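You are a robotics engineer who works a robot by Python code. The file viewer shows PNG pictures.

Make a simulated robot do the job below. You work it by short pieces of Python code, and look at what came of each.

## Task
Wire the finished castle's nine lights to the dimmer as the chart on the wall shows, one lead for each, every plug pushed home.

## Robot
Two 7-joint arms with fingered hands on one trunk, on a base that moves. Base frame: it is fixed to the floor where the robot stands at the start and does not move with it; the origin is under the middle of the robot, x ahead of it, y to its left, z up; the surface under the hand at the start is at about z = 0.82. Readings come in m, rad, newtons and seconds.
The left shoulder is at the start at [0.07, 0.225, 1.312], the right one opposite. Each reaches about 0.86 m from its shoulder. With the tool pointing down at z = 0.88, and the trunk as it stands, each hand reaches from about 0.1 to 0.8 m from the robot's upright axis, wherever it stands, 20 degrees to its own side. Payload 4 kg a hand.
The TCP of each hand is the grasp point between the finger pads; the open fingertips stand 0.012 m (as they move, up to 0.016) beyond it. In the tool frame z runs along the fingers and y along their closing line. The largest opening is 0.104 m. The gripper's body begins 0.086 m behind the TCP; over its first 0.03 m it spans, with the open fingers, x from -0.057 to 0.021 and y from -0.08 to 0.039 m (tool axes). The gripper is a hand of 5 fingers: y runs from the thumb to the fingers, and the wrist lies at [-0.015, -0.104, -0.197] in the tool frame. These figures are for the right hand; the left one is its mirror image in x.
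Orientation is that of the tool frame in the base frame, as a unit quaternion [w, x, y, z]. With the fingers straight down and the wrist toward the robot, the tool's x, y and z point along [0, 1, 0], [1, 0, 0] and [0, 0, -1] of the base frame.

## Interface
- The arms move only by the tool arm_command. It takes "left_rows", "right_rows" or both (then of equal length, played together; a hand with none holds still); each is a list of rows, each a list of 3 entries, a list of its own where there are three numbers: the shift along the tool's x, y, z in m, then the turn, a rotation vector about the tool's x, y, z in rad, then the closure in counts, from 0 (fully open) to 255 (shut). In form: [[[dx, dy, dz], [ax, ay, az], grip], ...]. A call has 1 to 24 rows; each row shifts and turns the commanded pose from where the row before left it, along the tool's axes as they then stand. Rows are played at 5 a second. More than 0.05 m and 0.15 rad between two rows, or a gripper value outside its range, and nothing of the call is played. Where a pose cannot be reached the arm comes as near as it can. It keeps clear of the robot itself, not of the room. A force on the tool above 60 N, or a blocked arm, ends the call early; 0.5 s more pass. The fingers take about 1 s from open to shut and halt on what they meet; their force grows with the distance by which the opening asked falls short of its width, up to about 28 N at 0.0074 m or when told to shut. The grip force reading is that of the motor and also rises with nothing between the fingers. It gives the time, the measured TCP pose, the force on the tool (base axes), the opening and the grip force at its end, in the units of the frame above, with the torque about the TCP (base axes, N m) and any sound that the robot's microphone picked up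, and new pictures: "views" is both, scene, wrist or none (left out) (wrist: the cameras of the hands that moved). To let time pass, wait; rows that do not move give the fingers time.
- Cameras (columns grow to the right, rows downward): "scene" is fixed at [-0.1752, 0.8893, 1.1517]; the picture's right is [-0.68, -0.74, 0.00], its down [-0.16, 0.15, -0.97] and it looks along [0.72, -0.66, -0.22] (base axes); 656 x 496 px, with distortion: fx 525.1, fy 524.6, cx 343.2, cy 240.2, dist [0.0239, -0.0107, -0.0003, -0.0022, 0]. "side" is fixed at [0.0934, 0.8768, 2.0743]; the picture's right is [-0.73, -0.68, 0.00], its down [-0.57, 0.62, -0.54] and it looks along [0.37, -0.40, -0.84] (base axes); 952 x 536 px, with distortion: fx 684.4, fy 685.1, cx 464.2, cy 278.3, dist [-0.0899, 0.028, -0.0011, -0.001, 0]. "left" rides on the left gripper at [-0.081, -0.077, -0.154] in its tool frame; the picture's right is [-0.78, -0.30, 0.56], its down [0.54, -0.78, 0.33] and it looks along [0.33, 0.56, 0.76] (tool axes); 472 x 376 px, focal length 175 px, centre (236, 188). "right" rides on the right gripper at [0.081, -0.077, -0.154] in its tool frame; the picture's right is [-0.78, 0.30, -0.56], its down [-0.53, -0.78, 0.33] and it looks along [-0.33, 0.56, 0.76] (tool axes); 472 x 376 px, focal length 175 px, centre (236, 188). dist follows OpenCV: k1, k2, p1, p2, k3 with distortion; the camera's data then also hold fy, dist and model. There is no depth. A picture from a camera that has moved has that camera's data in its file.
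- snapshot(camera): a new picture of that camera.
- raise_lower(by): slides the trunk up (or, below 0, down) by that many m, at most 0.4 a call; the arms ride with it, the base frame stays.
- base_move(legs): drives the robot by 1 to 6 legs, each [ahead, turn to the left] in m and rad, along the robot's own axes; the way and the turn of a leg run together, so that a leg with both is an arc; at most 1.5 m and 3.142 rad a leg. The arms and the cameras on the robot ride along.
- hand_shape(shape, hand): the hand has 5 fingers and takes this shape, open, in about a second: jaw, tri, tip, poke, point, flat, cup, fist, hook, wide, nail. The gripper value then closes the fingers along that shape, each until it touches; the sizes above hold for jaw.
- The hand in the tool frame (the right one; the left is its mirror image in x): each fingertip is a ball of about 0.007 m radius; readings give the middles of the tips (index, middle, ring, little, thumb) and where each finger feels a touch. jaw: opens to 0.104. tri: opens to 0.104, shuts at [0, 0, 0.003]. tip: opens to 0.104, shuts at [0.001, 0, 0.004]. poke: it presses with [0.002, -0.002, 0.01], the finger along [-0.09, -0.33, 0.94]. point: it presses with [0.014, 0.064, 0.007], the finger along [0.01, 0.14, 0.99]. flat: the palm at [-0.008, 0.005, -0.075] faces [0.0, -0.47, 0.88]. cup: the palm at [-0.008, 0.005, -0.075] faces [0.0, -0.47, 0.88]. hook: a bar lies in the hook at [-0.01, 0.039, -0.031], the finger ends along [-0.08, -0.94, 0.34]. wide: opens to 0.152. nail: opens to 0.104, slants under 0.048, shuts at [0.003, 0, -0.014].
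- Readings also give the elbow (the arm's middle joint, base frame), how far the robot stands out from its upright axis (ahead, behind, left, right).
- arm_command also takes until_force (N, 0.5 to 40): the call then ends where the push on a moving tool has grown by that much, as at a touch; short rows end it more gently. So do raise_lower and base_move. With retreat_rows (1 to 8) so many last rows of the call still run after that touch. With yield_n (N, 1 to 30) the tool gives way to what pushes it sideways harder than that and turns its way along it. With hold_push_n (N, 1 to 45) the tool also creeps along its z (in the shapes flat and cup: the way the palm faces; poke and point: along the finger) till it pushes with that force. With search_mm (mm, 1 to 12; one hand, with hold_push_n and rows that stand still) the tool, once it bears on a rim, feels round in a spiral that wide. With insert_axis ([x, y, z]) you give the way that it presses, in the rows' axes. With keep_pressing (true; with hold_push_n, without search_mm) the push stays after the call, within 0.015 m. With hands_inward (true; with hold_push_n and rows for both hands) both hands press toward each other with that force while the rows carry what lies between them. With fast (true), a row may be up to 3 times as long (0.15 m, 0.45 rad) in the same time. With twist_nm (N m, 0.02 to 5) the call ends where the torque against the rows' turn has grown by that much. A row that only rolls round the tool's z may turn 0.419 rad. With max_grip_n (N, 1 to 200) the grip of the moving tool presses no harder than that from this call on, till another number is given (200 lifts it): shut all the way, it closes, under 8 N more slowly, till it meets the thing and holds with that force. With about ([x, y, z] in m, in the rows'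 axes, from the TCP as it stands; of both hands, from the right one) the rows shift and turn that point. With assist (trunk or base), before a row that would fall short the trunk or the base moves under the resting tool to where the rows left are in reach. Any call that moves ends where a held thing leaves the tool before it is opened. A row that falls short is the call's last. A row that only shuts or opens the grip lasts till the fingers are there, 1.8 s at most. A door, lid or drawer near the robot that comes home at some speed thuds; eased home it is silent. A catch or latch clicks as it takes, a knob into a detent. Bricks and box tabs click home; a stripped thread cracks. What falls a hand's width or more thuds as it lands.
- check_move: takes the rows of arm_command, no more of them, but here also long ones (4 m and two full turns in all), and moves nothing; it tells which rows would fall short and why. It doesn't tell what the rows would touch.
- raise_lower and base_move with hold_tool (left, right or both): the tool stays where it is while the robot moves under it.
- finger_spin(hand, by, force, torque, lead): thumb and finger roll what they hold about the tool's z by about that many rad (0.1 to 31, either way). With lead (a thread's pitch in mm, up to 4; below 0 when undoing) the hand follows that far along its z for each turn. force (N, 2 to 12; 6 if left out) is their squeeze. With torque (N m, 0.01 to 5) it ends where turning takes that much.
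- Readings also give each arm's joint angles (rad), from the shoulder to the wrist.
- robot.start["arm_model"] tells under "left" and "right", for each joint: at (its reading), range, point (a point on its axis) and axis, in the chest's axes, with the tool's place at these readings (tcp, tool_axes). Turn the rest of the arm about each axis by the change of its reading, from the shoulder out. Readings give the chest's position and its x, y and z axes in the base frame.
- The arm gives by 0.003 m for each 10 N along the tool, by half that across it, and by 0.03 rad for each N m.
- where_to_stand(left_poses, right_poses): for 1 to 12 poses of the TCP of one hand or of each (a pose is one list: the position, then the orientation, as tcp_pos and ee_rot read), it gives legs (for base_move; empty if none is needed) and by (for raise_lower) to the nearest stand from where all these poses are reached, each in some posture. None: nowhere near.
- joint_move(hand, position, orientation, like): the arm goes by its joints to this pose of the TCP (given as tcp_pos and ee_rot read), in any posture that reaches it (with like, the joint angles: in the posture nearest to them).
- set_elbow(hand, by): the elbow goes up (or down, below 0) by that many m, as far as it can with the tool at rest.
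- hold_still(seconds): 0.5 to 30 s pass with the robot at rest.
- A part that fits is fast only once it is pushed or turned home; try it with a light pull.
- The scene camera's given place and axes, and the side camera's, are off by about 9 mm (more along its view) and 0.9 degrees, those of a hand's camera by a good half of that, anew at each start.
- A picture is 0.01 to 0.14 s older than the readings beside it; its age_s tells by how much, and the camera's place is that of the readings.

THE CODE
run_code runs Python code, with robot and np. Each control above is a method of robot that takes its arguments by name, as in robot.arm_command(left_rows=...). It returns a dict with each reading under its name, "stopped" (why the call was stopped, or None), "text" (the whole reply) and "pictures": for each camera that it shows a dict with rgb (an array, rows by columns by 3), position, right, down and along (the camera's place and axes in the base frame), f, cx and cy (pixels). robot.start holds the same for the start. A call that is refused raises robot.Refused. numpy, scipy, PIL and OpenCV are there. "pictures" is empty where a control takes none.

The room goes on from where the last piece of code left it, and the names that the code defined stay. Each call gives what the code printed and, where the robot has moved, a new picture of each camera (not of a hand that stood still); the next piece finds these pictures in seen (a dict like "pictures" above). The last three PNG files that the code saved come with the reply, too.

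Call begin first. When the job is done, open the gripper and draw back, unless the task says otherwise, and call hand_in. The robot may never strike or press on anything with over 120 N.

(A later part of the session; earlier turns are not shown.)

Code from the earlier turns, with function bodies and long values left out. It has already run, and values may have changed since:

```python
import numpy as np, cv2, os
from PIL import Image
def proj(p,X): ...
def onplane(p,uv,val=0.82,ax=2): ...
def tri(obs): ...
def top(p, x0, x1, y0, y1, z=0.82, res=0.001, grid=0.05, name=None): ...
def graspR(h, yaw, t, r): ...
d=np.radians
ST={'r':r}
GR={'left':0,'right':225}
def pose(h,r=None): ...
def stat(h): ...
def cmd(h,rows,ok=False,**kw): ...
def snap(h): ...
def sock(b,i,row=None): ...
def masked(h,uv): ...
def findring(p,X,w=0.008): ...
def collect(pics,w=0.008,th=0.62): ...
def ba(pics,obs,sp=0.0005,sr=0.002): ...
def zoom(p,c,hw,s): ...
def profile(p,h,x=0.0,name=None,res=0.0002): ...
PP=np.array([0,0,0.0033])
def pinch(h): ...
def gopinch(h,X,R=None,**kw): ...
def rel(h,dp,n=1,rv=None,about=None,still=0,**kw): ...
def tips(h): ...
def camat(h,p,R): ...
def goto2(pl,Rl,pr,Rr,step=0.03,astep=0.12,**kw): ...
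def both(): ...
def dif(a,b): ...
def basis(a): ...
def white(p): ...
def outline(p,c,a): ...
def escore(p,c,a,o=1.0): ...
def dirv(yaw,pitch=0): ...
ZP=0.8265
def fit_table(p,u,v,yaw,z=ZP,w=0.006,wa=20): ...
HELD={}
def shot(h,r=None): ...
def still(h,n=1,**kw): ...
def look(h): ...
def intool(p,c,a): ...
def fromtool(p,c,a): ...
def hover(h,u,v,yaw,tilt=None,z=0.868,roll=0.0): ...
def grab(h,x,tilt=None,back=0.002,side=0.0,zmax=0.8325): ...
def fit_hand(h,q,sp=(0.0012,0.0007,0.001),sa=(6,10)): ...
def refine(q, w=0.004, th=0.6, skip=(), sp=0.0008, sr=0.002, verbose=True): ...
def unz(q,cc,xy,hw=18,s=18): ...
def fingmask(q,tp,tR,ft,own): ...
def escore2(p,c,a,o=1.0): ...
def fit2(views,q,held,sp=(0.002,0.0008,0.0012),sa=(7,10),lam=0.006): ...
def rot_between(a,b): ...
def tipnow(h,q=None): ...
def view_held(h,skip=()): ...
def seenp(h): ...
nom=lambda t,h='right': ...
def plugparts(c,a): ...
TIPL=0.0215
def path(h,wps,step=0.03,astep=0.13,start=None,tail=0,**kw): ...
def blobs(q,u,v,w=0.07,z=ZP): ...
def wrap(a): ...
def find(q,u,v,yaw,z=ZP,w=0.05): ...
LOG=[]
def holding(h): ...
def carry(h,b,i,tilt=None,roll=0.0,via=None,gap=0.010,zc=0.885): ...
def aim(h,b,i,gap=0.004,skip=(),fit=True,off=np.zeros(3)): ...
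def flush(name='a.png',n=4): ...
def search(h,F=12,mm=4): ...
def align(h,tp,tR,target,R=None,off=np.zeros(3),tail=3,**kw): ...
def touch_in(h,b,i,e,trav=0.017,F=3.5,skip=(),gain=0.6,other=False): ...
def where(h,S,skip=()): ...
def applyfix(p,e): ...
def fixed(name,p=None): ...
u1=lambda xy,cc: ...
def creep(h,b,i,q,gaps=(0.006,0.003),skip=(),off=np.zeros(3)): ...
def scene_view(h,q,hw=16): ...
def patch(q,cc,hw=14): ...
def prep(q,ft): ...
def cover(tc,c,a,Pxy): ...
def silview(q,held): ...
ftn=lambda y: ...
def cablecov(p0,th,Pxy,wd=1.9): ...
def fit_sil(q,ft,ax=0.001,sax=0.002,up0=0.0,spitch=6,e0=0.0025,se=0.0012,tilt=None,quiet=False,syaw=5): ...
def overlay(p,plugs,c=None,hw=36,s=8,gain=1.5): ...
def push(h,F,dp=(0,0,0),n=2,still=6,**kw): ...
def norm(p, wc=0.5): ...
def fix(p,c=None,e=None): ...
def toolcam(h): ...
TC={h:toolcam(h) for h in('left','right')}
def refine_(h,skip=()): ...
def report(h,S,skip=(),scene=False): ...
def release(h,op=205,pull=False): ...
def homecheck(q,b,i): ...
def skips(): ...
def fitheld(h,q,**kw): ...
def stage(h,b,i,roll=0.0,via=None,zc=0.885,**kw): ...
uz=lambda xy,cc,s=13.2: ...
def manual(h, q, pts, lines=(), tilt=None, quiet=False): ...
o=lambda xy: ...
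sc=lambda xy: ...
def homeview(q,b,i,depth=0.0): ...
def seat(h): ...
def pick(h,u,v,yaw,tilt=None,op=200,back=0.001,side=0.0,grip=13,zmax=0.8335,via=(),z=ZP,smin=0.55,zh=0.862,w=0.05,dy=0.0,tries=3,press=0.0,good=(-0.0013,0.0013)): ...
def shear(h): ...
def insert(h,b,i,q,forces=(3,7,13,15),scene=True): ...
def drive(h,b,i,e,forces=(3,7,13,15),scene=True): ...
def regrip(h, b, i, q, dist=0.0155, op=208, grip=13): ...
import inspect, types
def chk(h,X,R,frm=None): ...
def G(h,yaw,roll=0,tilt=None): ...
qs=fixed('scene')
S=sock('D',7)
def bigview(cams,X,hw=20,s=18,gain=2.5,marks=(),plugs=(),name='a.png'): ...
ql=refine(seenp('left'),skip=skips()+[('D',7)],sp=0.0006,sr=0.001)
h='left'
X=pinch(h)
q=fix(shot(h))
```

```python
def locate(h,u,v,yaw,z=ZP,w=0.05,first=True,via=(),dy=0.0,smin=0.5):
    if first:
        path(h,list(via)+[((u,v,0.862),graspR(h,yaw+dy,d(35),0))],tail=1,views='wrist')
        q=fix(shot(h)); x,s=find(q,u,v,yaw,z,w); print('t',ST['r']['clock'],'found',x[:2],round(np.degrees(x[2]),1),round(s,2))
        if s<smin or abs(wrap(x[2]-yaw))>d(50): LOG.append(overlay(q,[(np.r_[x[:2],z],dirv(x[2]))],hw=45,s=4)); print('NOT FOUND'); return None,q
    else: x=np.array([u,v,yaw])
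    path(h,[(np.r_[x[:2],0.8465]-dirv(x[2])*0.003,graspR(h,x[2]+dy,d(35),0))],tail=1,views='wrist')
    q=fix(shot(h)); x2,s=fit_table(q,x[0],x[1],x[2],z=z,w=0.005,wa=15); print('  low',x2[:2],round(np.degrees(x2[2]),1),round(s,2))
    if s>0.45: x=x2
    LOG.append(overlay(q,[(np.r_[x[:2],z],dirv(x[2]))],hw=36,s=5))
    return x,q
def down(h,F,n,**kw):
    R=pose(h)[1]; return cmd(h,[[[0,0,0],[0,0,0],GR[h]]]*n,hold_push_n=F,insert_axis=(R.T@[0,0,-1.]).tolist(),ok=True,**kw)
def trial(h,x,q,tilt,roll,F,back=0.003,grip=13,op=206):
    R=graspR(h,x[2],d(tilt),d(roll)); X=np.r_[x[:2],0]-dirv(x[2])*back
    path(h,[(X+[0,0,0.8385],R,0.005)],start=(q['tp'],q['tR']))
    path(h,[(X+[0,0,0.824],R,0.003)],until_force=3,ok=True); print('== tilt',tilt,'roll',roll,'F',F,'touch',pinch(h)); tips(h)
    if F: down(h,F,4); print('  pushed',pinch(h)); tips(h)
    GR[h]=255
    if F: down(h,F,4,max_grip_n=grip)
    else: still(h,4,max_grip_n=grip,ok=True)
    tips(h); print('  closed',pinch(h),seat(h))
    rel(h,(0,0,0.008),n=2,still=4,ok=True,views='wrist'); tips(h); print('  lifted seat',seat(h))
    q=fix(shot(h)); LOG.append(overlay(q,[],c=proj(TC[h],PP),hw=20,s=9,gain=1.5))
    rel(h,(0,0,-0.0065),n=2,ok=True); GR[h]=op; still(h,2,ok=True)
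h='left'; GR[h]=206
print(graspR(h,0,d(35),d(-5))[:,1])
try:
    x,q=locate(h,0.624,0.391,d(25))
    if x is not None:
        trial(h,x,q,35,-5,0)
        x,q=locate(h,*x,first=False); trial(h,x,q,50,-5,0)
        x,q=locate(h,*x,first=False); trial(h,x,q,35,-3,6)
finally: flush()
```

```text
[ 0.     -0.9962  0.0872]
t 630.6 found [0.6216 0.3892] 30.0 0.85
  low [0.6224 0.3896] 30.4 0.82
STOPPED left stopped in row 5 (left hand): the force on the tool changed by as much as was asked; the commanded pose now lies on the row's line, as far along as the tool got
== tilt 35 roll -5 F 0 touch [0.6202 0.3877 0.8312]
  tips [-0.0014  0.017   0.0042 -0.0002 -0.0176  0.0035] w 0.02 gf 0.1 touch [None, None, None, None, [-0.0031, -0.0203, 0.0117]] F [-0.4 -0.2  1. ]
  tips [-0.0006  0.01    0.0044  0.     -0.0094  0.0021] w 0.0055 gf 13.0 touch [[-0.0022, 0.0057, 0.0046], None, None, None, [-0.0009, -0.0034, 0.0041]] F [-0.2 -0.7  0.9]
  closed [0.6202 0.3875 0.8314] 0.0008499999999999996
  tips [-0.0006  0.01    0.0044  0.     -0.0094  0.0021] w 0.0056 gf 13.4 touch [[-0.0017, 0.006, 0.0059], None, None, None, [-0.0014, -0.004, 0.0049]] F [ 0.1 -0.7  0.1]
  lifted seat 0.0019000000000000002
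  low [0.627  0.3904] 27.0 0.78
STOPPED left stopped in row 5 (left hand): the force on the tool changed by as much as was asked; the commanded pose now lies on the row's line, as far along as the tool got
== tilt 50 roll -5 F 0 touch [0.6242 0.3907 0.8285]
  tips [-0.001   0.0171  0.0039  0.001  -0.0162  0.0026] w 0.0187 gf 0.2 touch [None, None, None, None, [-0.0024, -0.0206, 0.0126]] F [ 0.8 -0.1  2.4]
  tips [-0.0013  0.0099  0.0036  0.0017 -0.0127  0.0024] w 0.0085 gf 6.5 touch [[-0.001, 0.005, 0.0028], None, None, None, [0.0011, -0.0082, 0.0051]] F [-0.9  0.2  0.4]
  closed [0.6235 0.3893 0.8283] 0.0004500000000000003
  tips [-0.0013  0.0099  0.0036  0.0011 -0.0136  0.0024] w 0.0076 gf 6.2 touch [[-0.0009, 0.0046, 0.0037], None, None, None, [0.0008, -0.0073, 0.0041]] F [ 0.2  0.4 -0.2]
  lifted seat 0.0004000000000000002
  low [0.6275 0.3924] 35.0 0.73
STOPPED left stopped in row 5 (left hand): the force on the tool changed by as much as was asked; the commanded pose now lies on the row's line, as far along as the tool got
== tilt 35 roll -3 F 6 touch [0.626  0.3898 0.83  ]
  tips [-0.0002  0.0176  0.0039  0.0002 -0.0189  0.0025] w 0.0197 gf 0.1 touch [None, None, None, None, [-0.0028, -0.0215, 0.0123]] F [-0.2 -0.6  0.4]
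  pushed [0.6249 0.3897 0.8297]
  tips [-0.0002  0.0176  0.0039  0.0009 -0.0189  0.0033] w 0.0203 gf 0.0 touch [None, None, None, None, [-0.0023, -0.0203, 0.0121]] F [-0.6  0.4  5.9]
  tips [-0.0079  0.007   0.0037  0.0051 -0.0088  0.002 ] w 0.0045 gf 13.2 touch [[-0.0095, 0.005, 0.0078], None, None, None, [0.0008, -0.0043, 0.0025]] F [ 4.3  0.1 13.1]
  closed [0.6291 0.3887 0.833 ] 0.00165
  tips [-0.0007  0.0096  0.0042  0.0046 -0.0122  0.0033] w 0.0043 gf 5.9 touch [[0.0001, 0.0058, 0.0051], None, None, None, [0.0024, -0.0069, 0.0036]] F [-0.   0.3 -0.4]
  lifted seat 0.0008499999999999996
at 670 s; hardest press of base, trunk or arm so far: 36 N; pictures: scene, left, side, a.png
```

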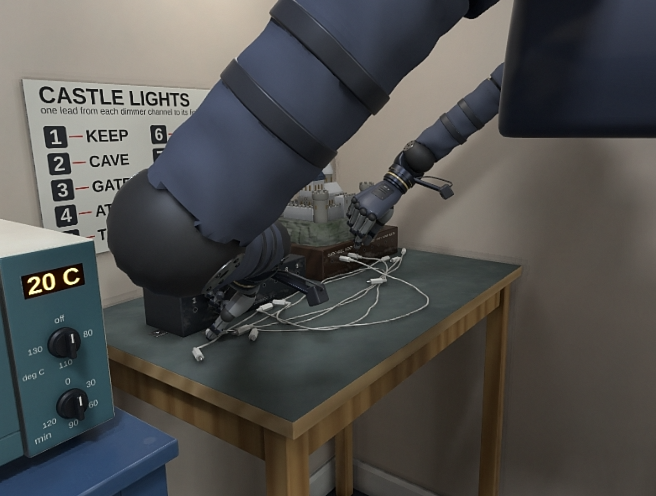

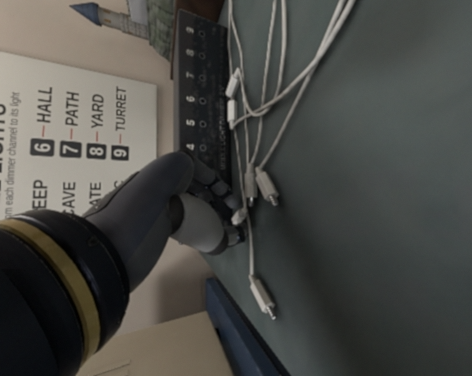

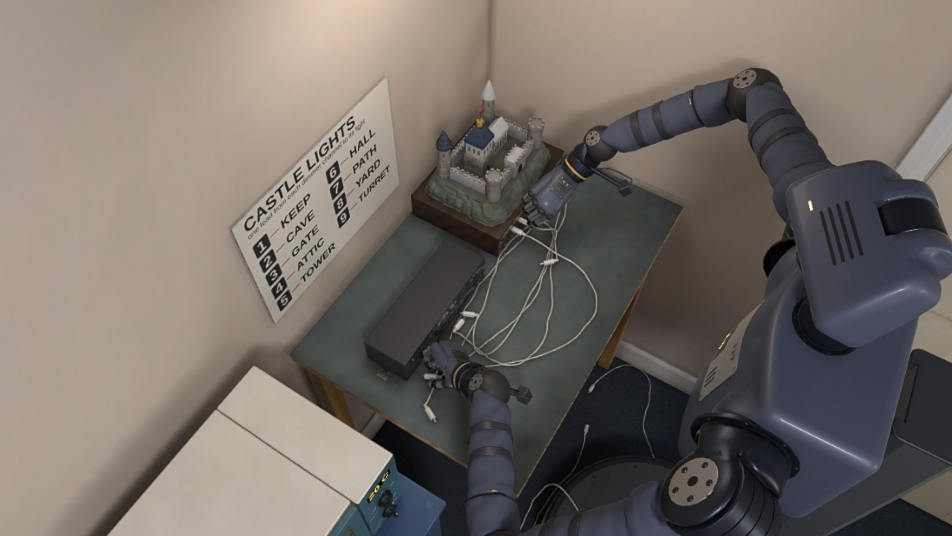

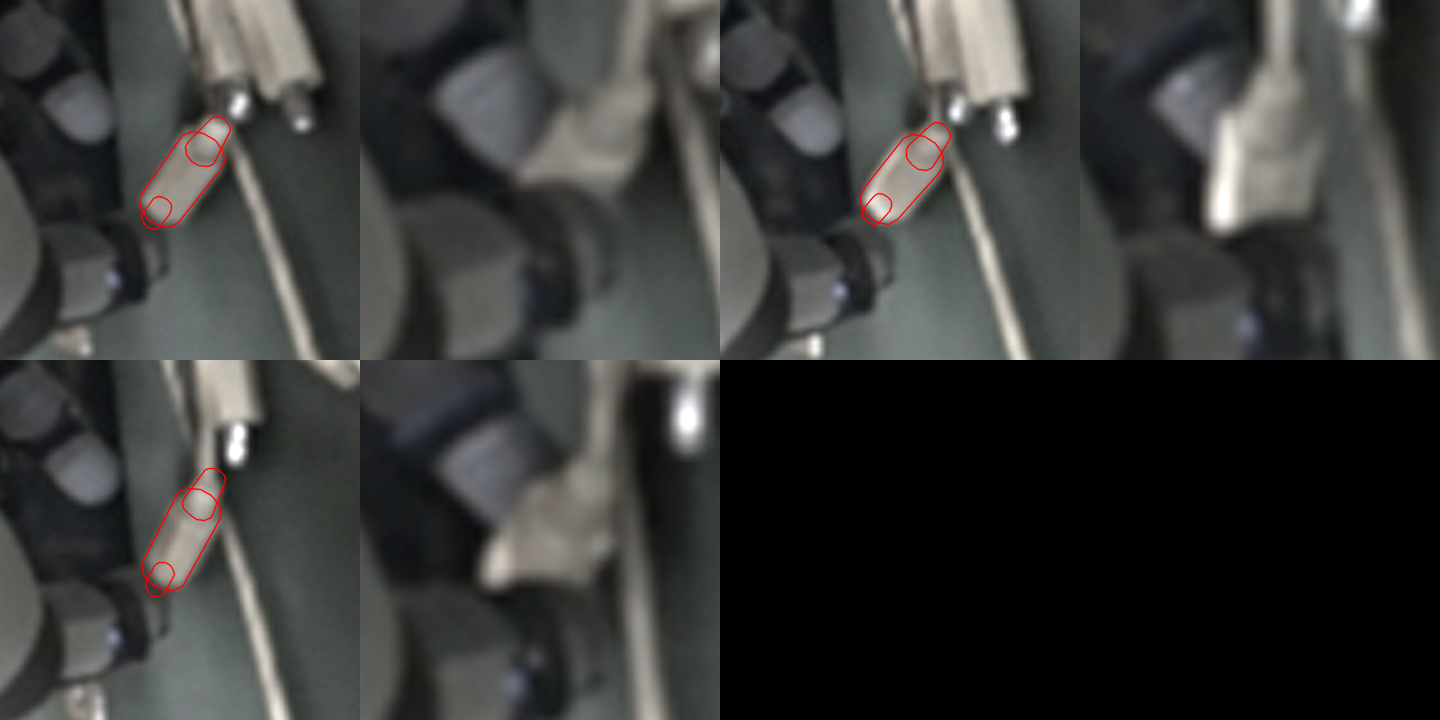

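```python
TILT=d(50)
def seat2(h):
    if not holding(h): return None
    r=ST['r']; t=r[h+'_touch']; f=np.array(r[h+'_fingertips']); s=1 if h=='left' else -1
    dn=np.array([-s*np.sin(TILT),0,np.cos(TILT)])
    return 0.5*((np.array(t[0])-f[0])@dn+(np.array(t[4])-f[4])@dn)
def gap(h):
    f=np.array(ST['r'][h+'_fingertips']); return f[0,1]-f[4,1]
seat=seat2
def grab(h,x,q,back=0.003,side=0.0,roll=-2,dy=0.0,zmax=0.833,grip=13,tries=3,op=None,good=(-0.0012,0.0014),zstart=0.8385):
    op=GR[h] if op is None else op
    R=graspR(h,x[2]+dy,TILT,d(roll)); X=np.r_[x[:2],0]-dirv(x[2])*back+R[:,1]*side*np.array([1,1,0])
    path(h,[(X+[0,0,zstart],R,0.005)],start=(q['tp'],q['tR']))
    path(h,[(X+[0,0,0.823],R,0.003)],until_force=2.5,ok=True,views='wrist'); zz=pinch(h)[2]; print('  touch',pinch(h)); tips(h)
    q=fix(shot(h)); LOG.append(overlay(q,[(np.r_[x[:2],ZP],dirv(x[2]))],c=proj(TC[h],PP),hw=30,s=6))
    if zz>zmax: print('TOO HIGH'); return False
    c0,a0=nom(TILT,h); HELD[h]=(c0+a0*(back-0.001),a0); dz=0.0
    for k in range(tries):
        GR[h]=255
        if dz: rel(h,(0,0,dz),n=1,still=4,max_grip_n=grip,ok=True)
        else: still(h,4,max_grip_n=grip,ok=True)
        tips(h); e=seat(h); print('  seat',None if e is None else round(e*1000,1),'gap',round(gap(h)*1000,1))
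        if e is None or good[0]<=e<=good[1] or k==tries-1: break
        dz=-0.0008 if e>0 else min(0.002,-e)
        GR[h]=op+5; still(h,2,ok=True)
    return holding(h)
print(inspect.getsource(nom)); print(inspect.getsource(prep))
h='left'; GR[h]=206; X=pinch(h)
path(h,[(X+[0,0,0.02],None,0.01),((0.60,0.33,0.885),G(h,15,0,35)),((0.615,0.235,0.875),G(h,5,0,35))],tail=1,views='wrist')
q=fix(shot(h)); top(q,0.50,0.68,0.14,0.34,z=ZP,res=0.00025,grid=0.02,name='a.png');
```

```text
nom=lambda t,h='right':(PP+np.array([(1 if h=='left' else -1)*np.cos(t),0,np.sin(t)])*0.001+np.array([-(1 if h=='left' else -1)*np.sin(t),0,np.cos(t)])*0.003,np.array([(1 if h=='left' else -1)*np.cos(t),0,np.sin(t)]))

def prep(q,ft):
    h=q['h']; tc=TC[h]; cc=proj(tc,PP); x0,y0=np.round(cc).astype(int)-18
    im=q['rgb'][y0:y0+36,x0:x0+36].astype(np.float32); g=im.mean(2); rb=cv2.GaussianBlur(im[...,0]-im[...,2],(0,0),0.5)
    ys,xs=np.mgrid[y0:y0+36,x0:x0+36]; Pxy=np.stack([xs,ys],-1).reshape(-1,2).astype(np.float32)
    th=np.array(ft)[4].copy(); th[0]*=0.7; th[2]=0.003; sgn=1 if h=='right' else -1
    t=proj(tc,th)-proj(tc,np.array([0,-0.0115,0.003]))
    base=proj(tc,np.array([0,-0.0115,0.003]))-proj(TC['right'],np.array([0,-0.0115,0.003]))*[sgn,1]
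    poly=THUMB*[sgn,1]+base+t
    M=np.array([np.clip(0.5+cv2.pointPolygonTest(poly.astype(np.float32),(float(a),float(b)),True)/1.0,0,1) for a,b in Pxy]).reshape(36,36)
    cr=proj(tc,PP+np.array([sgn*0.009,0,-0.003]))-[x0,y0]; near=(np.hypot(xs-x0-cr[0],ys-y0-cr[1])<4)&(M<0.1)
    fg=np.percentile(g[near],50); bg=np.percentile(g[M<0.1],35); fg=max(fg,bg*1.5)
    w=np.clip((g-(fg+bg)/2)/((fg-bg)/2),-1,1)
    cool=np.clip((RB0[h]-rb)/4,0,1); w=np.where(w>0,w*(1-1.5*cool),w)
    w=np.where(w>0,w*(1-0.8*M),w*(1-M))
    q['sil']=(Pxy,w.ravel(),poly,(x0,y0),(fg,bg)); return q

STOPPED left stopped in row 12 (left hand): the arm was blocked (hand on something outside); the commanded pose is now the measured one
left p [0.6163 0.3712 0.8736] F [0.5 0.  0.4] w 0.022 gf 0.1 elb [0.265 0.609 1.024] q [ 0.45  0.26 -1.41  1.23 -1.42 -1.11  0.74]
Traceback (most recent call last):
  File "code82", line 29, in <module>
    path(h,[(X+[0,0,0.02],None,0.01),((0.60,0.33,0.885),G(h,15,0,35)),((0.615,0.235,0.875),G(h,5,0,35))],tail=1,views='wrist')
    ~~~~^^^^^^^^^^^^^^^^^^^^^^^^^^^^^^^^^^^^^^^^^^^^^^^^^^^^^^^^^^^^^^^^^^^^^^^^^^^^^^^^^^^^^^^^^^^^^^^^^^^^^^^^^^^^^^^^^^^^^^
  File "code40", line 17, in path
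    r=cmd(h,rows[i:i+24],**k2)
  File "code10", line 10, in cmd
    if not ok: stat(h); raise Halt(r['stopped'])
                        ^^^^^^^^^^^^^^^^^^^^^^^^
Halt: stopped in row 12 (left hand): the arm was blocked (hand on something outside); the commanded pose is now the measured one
at 679 s; hardest press of base, trunk or arm so far: 36 N; pictures: scene, left, side
```

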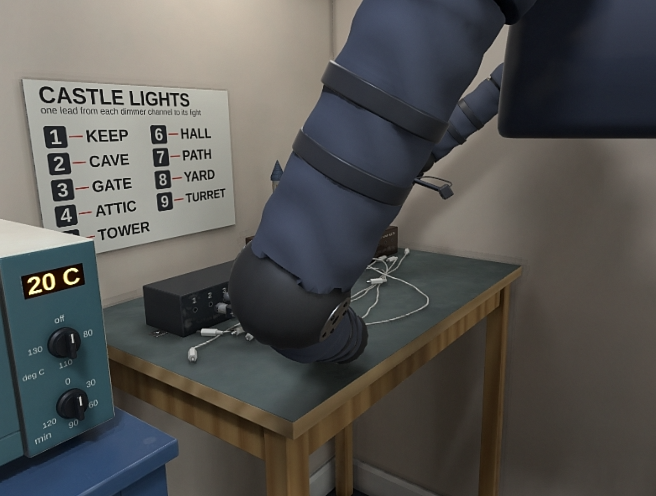

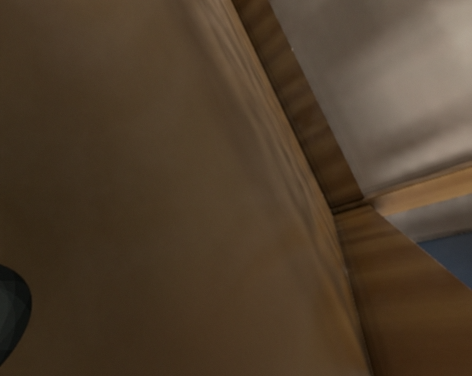

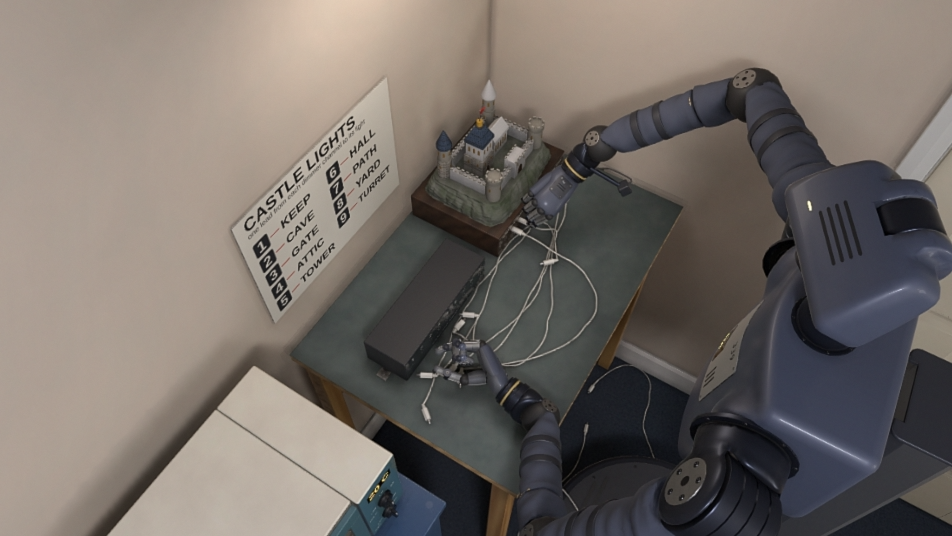

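```python
def G(h,yaw,roll=0,tilt=None): return graspR(h,d(yaw),TILT if tilt is None else d(tilt),d(roll))
h='left'; p,R=pose(h); print(np.round(R,2), 'wrist',p+R@[0.015,-0.104,-0.197])
X=pinch(h)
path(h,[(X+[-0.01,0,0.03],None,0.015),((0.60,0.33,0.895),G(h,15,0,35)),((0.615,0.235,0.875),G(h,5,0,35))],tail=1,views='wrist'); stat(h)
q=fix(shot(h)); top(q,0.50,0.68,0.14,0.34,z=ZP,res=0.00025,grid=0.02,name='a.png');
```

```text
[[-0.09  0.47  0.88]
 [ 0.16 -0.86  0.48]
 [ 0.98  0.18  0.01]] wrist [0.3931 0.3689 0.8685]
left p [0.6135 0.2332 0.8775] F [-0.3 -0.3  0.4] w 0.022 gf 0.0 elb [0.375 0.605 1.114] q [ 0.9   0.25 -1.49  1.44  0.46 -0.63 -0.22]
at 688 s; hardest press of base, trunk or arm so far: 36 N; pictures: scene, left, side, a.png
```

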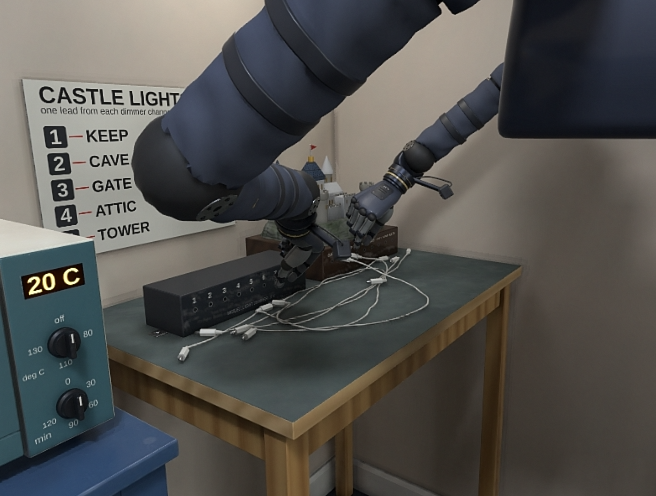

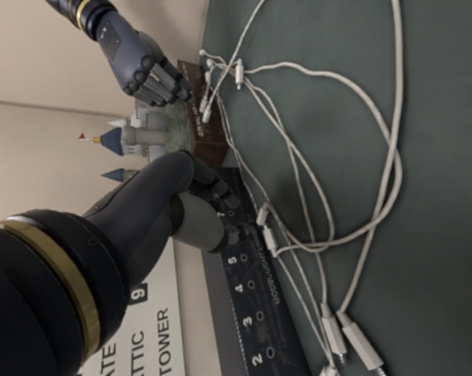

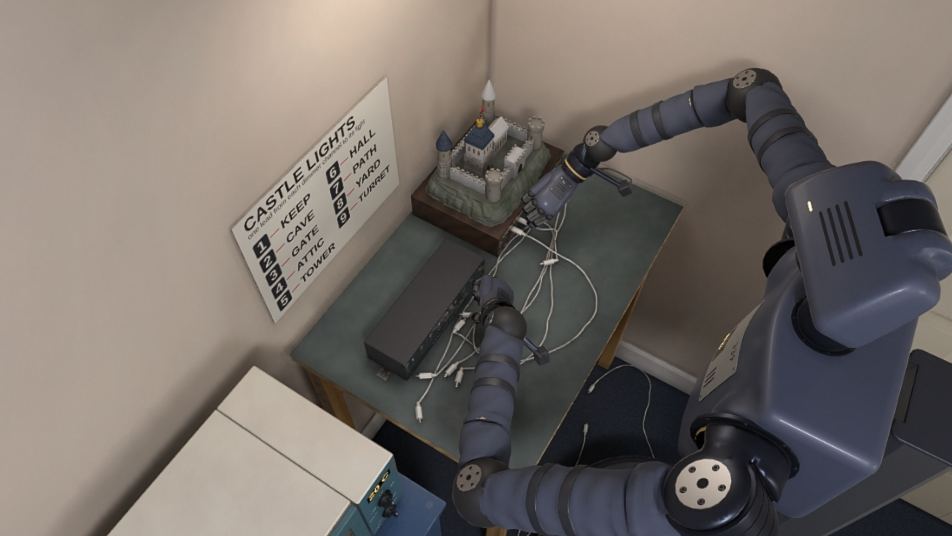

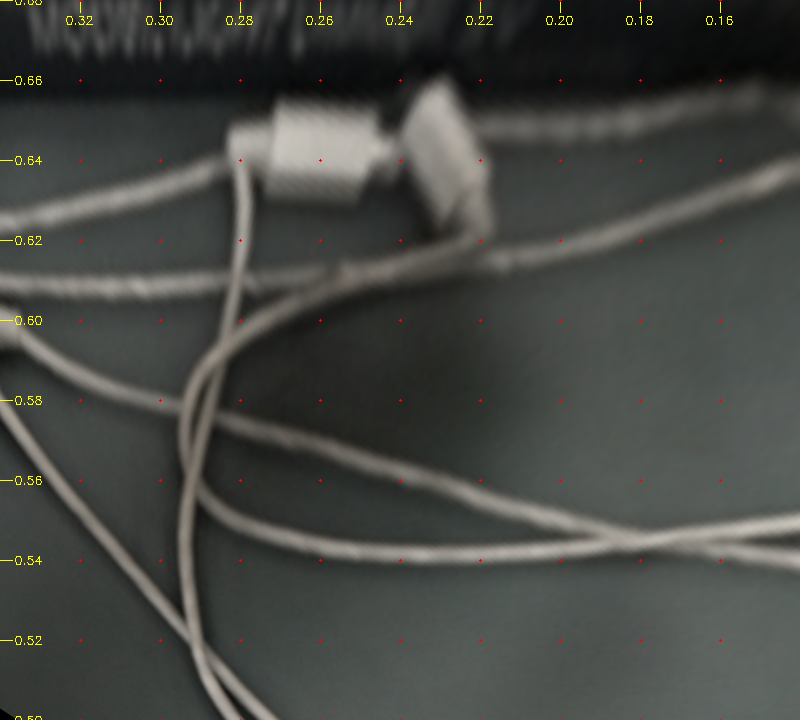

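```python
qs=fixed('side'); a=onplane(qs,(418.5,405),ZP); b=onplane(qs,(420,418),ZP); print(a,b)
u,v=0.5*(a+b)[:2]; yaw=np.arctan2(*(b-a)[1::-1]); print(u,v,np.degrees(yaw))
h='left'; GR[h]=204
try:
    x,q=locate(h,u,v,yaw,via=[((0.56,0.33,0.90),G(h,50,0,35))])
    if x is not None and grab(h,x,q):
        e=seat(h)
        q=stage(h,'D',8,via=[((0.46,0.46,0.865),G(h,100)),((0.43,0.40,0.875),G(h,70)),((0.45,0.25,0.885),G(h,30)),((0.54,0.185,0.88),G(h,5))],ax=0.001,sax=0.0015,spitch=3,e0=1.4*e,se=0.0009)
        if q is not None: scene_view(h,q)
finally: flush()
```

```text
[0.6129 0.456  0.8265] [0.5952 0.4768 0.8265]
0.6040370438716207 0.4663844475657812 130.2927405133731
t 696.4 found [0.6071 0.4724] 116.6 0.78
  low [0.6106 0.4733] 114.3 0.83
STOPPED left stopped in row 2 (left hand): the force on the tool changed by as much as was asked; the commanded pose now lies on the row's line, as far along as the tool got
  touch [0.618  0.474  0.8452]
  tips [-0.0001  0.0167  0.0045  0.0004 -0.0172  0.0034] w 0.0183 gf 0.1 touch [[-0.0131, 0.028, -0.0684], None, None, None, None] F [0.9 3.5 4.3]
TOO HIGH
at 702 s; hardest press of base, trunk or arm so far: 36 N; pictures: scene, left, side, a.png
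```

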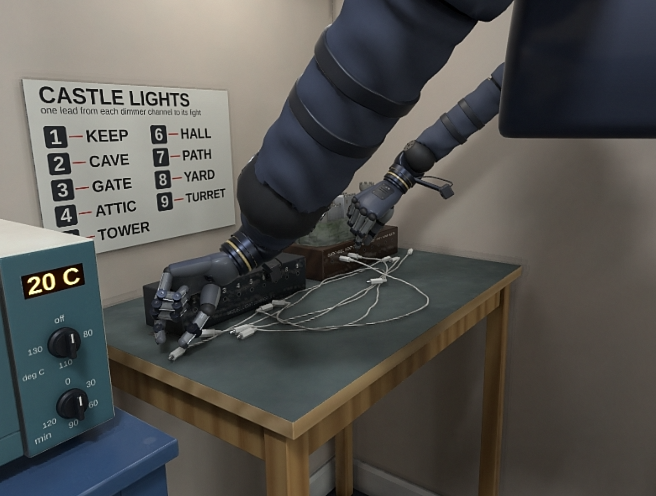

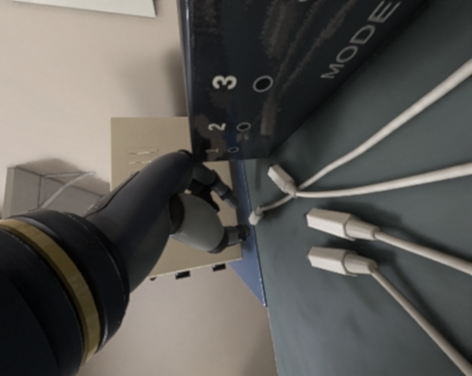

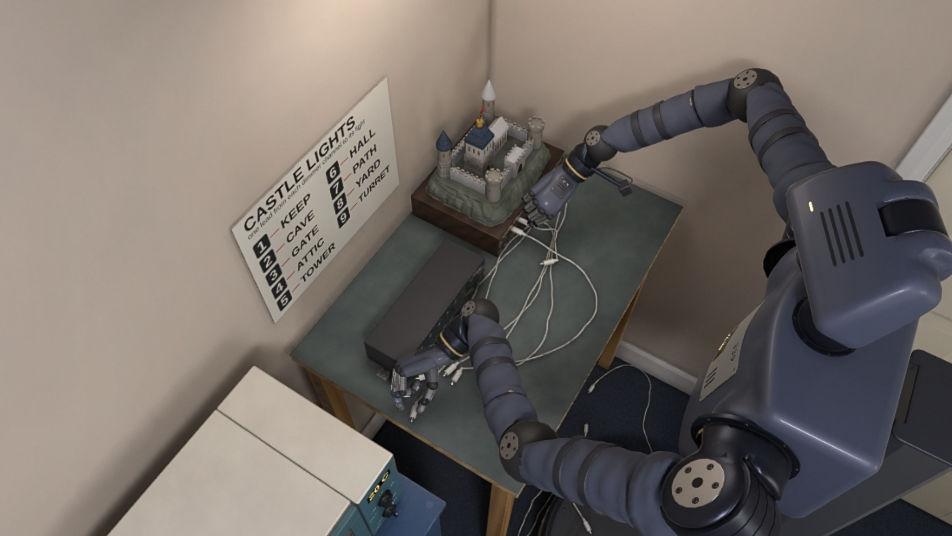

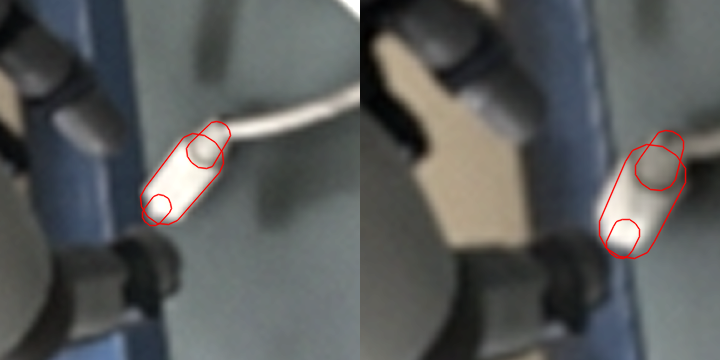

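```python
def place(h,u,v,yawd,via=(),op=204,z=0.8315,tilt=None):
    X=pinch(h); R=G(h,yawd,-2,tilt)
    path(h,[(X+[0,0,0.012],None,0.008)]+list(via)+[((u,v,0.85),R),((u,v,z),R,0.008)],tail=1); ok=holding(h); print('  placed',ok)
    GR[h]=op; still(h,2,ok=True); return ok
h='left'; GR[h]=204
try:
    rel(h,(-0.008,0.002,0.008),n=2)
    x,q=locate(h,0.6106,0.4733,d(114),first=False,dy=d(-22))
    if grab(h,x,q,dy=d(90)-x[2],back=0.001,tries=1):
        off=np.degrees(x[2])-90
        place(h,0.49,0.43,60-off,via=[((0.56,0.46,0.86),G(h,80))])
        x,q=locate(h,0.49+0.001,0.43+0.002,d(60),first=True)
finally: flush()
```

```text
low [0.6168 0.4734] 101.6 0.83
STOPPED left stopped in row 6 (left hand): the force on the tool changed by as much as was asked; the commanded pose now lies on the row's line, as far along as the tool got
  touch [0.615  0.4719 0.8282]
  tips [ 0.0005  0.017   0.0045  0.0004 -0.0186  0.0034] w 0.0216 gf 0.1 touch [None, None, None, None, [-0.003, -0.0215, 0.0114]] F [0.7 1.2 1.2]
  tips [-0.0005  0.0113  0.0029 -0.0003 -0.0106  0.0033] w 0.0102 gf 5.6 touch [[-0.0003, 0.0062, 0.0036], None, None, None, [-0.0007, -0.0055, 0.0038]] F [ 0.2 -1.   1. ]
  seat 0.5 gap 21.9
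  placed True
t 723.2 found [0.5256 0.4583] 106.9 0.55
  low [0.5243 0.4675] 78.4 0.18
at 728 s; hardest press of base, trunk or arm so far: 36 N; pictures: scene, left, side, a.png
```

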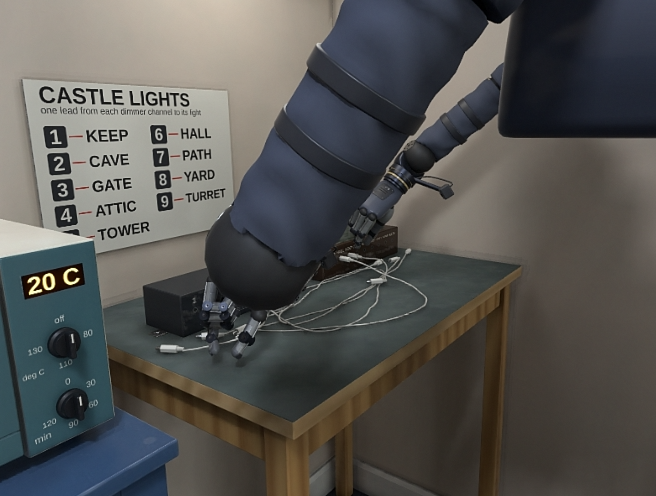

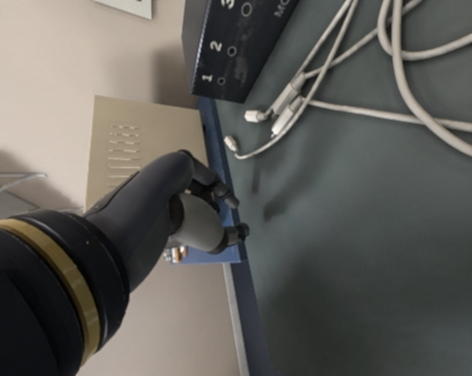

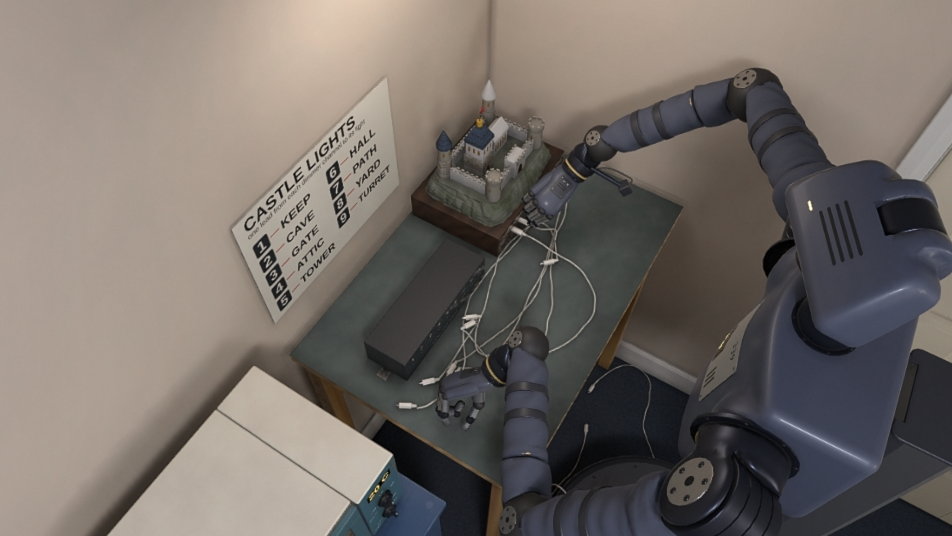

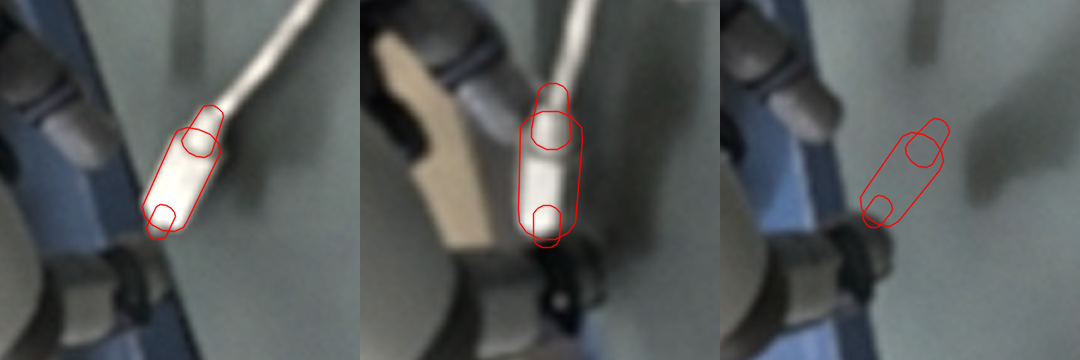

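```python
def sidexy(*px):
    qs=fixed('side'); P=[onplane(qs,p,ZP) for p in px]; return P
a,b=sidexy((413,405.5),(401,405)); u,v=0.5*(a+b)[:2]; yaw=np.arctan2(*(b-a)[1::-1]); print(u,v,np.degrees(yaw))
h='left'; GR[h]=204
try:
    x,q=locate(h,u,v,yaw,via=[((0.54,0.46,0.87),G(h,70,0,35))])
    if x is not None and grab(h,x,q):
        e=seat(h)
        q=stage(h,'D',8,via=[((0.53,0.46,0.87),G(h,55)),((0.46,0.38,0.88),G(h,50)),((0.46,0.25,0.885),G(h,25)),((0.54,0.185,0.88),G(h,5))],ax=0.001,sax=0.0015,spitch=3,e0=1.4*e,se=0.0009)
        if q is not None: scene_view(h,q)
finally: flush()
```

```text
0.6316935330271181 0.4684734568331801 29.73374016521376
t 735.2 found [0.6285 0.4741] 14.9 0.01
NOT FOUND
at 736 s; hardest press of base, trunk or arm so far: 36 N; pictures: scene, left, side, a.png
```

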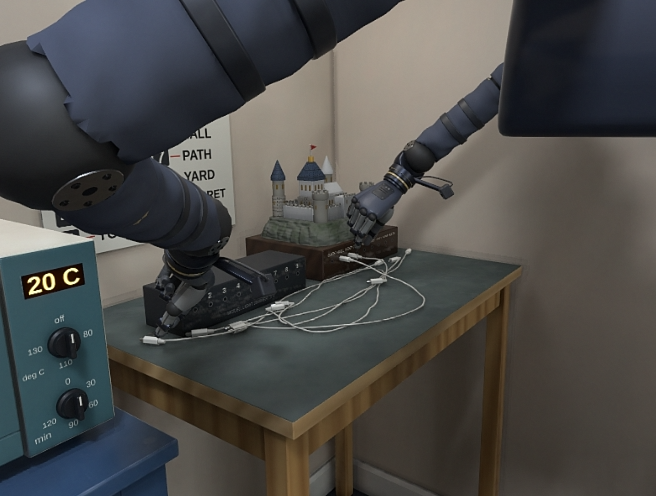

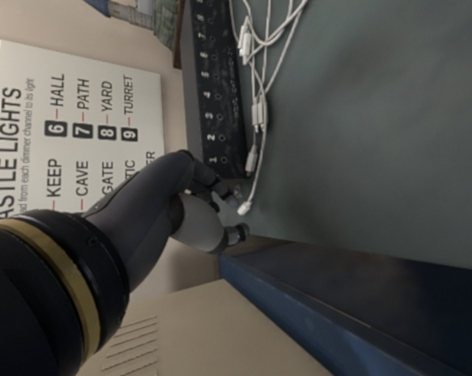

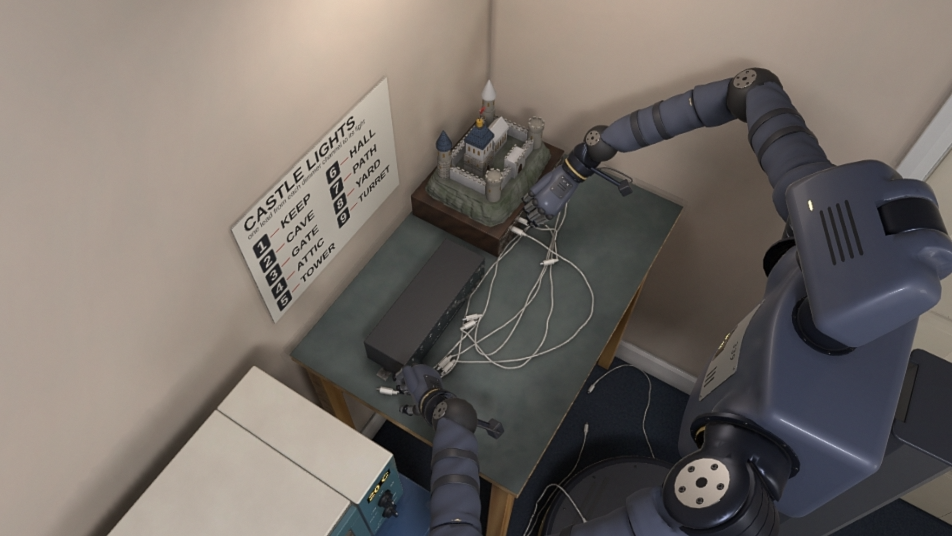

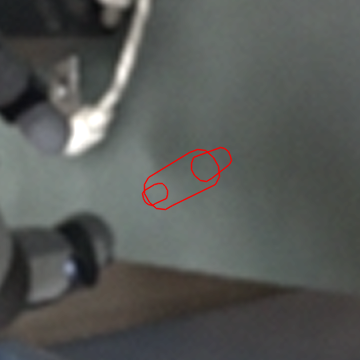

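```python
import time
def coarse(q,u,v,yaw,z=ZP,w=0.06,wa=60,step=0.002,n=4):
    g=q['rgb'].astype(np.float32); g=np.log(np.clip(g.mean(2),8,255)); H,W=g.shape
    us=np.arange(-w,w+1e-9,step); U,V=np.meshgrid(u+us,v+us,indexing='ij'); C=np.stack([U.ravel(),V.ravel(),np.full(U.size,z)],1)
    view=C-q['position']; view/=np.linalg.norm(view,axis=1)[:,None]
    best=np.full(len(C),-9.); by=np.zeros(len(C)); st=np.array([-0.009,-0.003,0.003,0.009])
    for yw in yaw+np.radians(np.arange(-wa,wa+1,15)):
        a=dirv(yw); nn=np.cross(view,a); nn/=np.linalg.norm(nn,axis=1)[:,None]
        P=C[:,None,None,:]+st[None,:,None,None]*a+np.array([-0.0088,-0.0035,0,0.0035,0.0088])[None,None,:,None]*nn[:,None,None,:]
        uv=proj(q,P.reshape(-1,3)).astype(np.float32).reshape(len(C),20,2)
        I=cv2.remap(g,uv[...,0],uv[...,1],cv2.INTER_LINEAR,borderValue=3.5).reshape(len(C),4,5)
        inn=I[:,:,1:4].reshape(len(C),-1); out=I[:,:,[0,4]].reshape(len(C),-1)
        sc=inn.mean(1)-0.8*inn.std(1)-np.maximum(out.mean(1),np.median(g)*0.9)-0.05*((yw-yaw)/d(60))**2
        m=sc>best; best[m]=sc[m]; by[m]=yw
    best-=0.1*(np.linalg.norm(C[:,:2]-[u,v],axis=1)/w)**2
    res=[]
    for k in range(n):
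        j=np.argmax(best); res.append((C[j,0],C[j,1],by[j],best[j])); best[np.linalg.norm(C-C[j],axis=1)<0.012]=-9
    return res
def find(q,u,v,yaw,z=ZP,w=0.05):
    x,s=fit_table(q,u,v,yaw,z=z,w=0.005)
    if s>0.68: return x,s
    best=(x,s)
    for cu,cv,cy,sc in coarse(q,u,v,yaw,z,w,n=2):
        if sc<0.1: continue
        x,s=fit_table(q,cu,cv,cy,z=z,w=0.004,wa=20)
        if s>best[1]: best=(x,s)
        if s>0.7: break
    return best
q=seenp('left'); t0=time.time(); print(np.round(coarse(q,0.63,0.468,d(30)),3),time.time()-t0); t0=time.time(); x,s=find(q,0.63,0.468,d(30),w=0.06); print(x,s,time.time()-t0)
print(sidexy((394,392),(382,390))); stat('left')
LOG.append(overlay(q,[(np.r_[x[:2],ZP],dirv(x[2]))],hw=45,s=4)); flush()
```

```text
[[0.688 0.464 0.262 0.872]
 [0.676 0.46  0.262 0.67 ]
 [0.654 0.408 0.    0.437]
 [0.624 0.494 0.    0.333]] 0.08554601669311523
[0.6871 0.4639 0.329 ] 0.8271027519667338 0.9575304985046387
[array([0.6696, 0.4591, 0.8265]), array([0.6923, 0.4684, 0.8265])]
left p [0.6296 0.4702 0.865 ] F [ 0.4 -0.4 -0.3] w 0.021 gf 0.0 elb [0.319 0.744 1.147] q [ 0.87  0.73 -1.5   1.66  0.18 -0.63  0.25]
at 736 s; hardest press of base, trunk or arm so far: 36 N; pictures: a.png
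```

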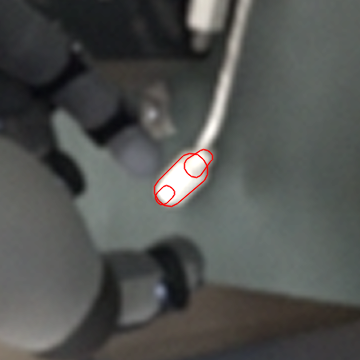

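```python
qs=fixed('side'); qc=fixed('scene')
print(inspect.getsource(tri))
print(tri([qs,qc],[(392.5,455.5),(95,241)]) if True else None)
top(qs,0.36,0.72,-0.30,0.53,z=0.825,res=0.0005,name='top.png');
```

```text
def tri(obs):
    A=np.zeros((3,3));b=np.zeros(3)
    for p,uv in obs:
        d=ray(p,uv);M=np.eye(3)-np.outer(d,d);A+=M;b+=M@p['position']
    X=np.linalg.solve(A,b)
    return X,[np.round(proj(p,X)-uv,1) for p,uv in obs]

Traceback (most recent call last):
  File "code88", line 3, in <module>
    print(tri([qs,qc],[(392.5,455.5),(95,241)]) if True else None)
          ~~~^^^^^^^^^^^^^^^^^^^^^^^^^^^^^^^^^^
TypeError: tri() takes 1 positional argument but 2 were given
at 736 s; hardest press of base, trunk or arm so far: 36 N; pictures: none, as the robot has not moved
```

```python
print(tri([(qs,(392.5,455.5)),(qc,(95,241))]))
top(qs,0.36,0.72,-0.30,0.53,z=0.825,res=0.0005,name='top.png');
```

```text
(array([0.5423, 0.6095, 1.0265]), [array([ 1. , -0.5]), array([-1.8,  0.3])])
at 736 s; hardest press of base, trunk or arm so far: 36 N; pictures: top.png
```

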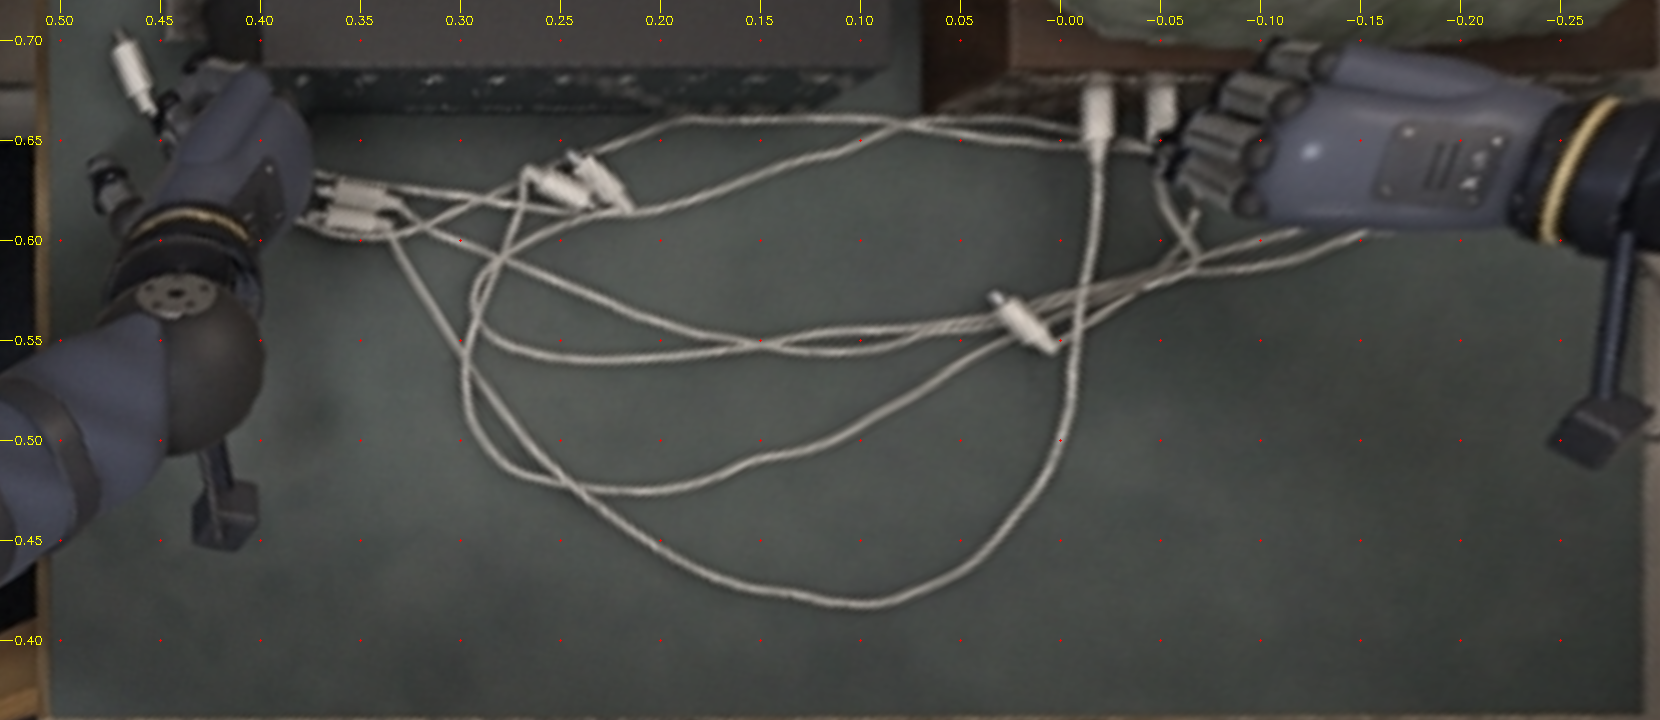

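```python
def drag(h,u,v,yawd,wps,op=212,cl=243,tilt=35,via=(),up=True,zt=0.833):
    GR[h]=op; R=G(h,yawd,0,tilt)
    path(h,list(via)+[((u,v,0.86),R),((u,v,0.84),R,0.01)])
    path(h,[((u,v,0.823),R,0.003)],until_force=2.5,ok=True); z=pinch(h)[2]; print('  down',pinch(h)); tips(h)
    z=min(z,0.8315)+0.0008
    GR[h]=cl; rel(h,(0,0,z-pinch(h)[2]),n=1,still=1,ok=True)
    path(h,[((w[0],w[1],z),G(h,w[2] if len(w)>2 else yawd,0,tilt),0.012) for w in wps],tail=1,ok=True,views='wrist'); print('  end',pinch(h)); tips(h)
    LOG.append(zoom(shot(h),proj(TC[h],PP),60,3)[0])
    if up:
        X=pinch(h); GR[h]=op; path(h,[(X+[0,0,0.01],None,0.005),(X+[0,0,0.05],None)],tail=1,views='wrist')
h='left'
try:
    drag(h,0.572,0.316,28,[(0.53,0.37,45),(0.485,0.425,60)],via=[((0.58,0.40,0.88),G(h,28,0,35))])
finally: flush()
```

```text
STOPPED left stopped in row 6 (left hand): the force on the tool changed by as much as was asked; the commanded pose now lies on the row's line, as far along as the tool got
  down [0.5729 0.316  0.8296]
  tips [ 0.0002  0.0147  0.0036 -0.0003 -0.0167  0.0027] w 0.0167 gf 0.0 touch [[-0.003, 0.0164, 0.0135], None, None, None, [-0.0029, -0.0201, 0.0121]] F [-0.4  0.2  1.3]
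  end [0.4834 0.425  0.8316]
  tips [-0.0017  0.0087  0.0044  0.     -0.0099  0.0021] w 0.0036 gf 0.0 touch None F [ 0.4  0.2 -0.5]
at 752 s; hardest press of base, trunk or arm so far: 36 N; pictures: scene, left, side, a.png
```

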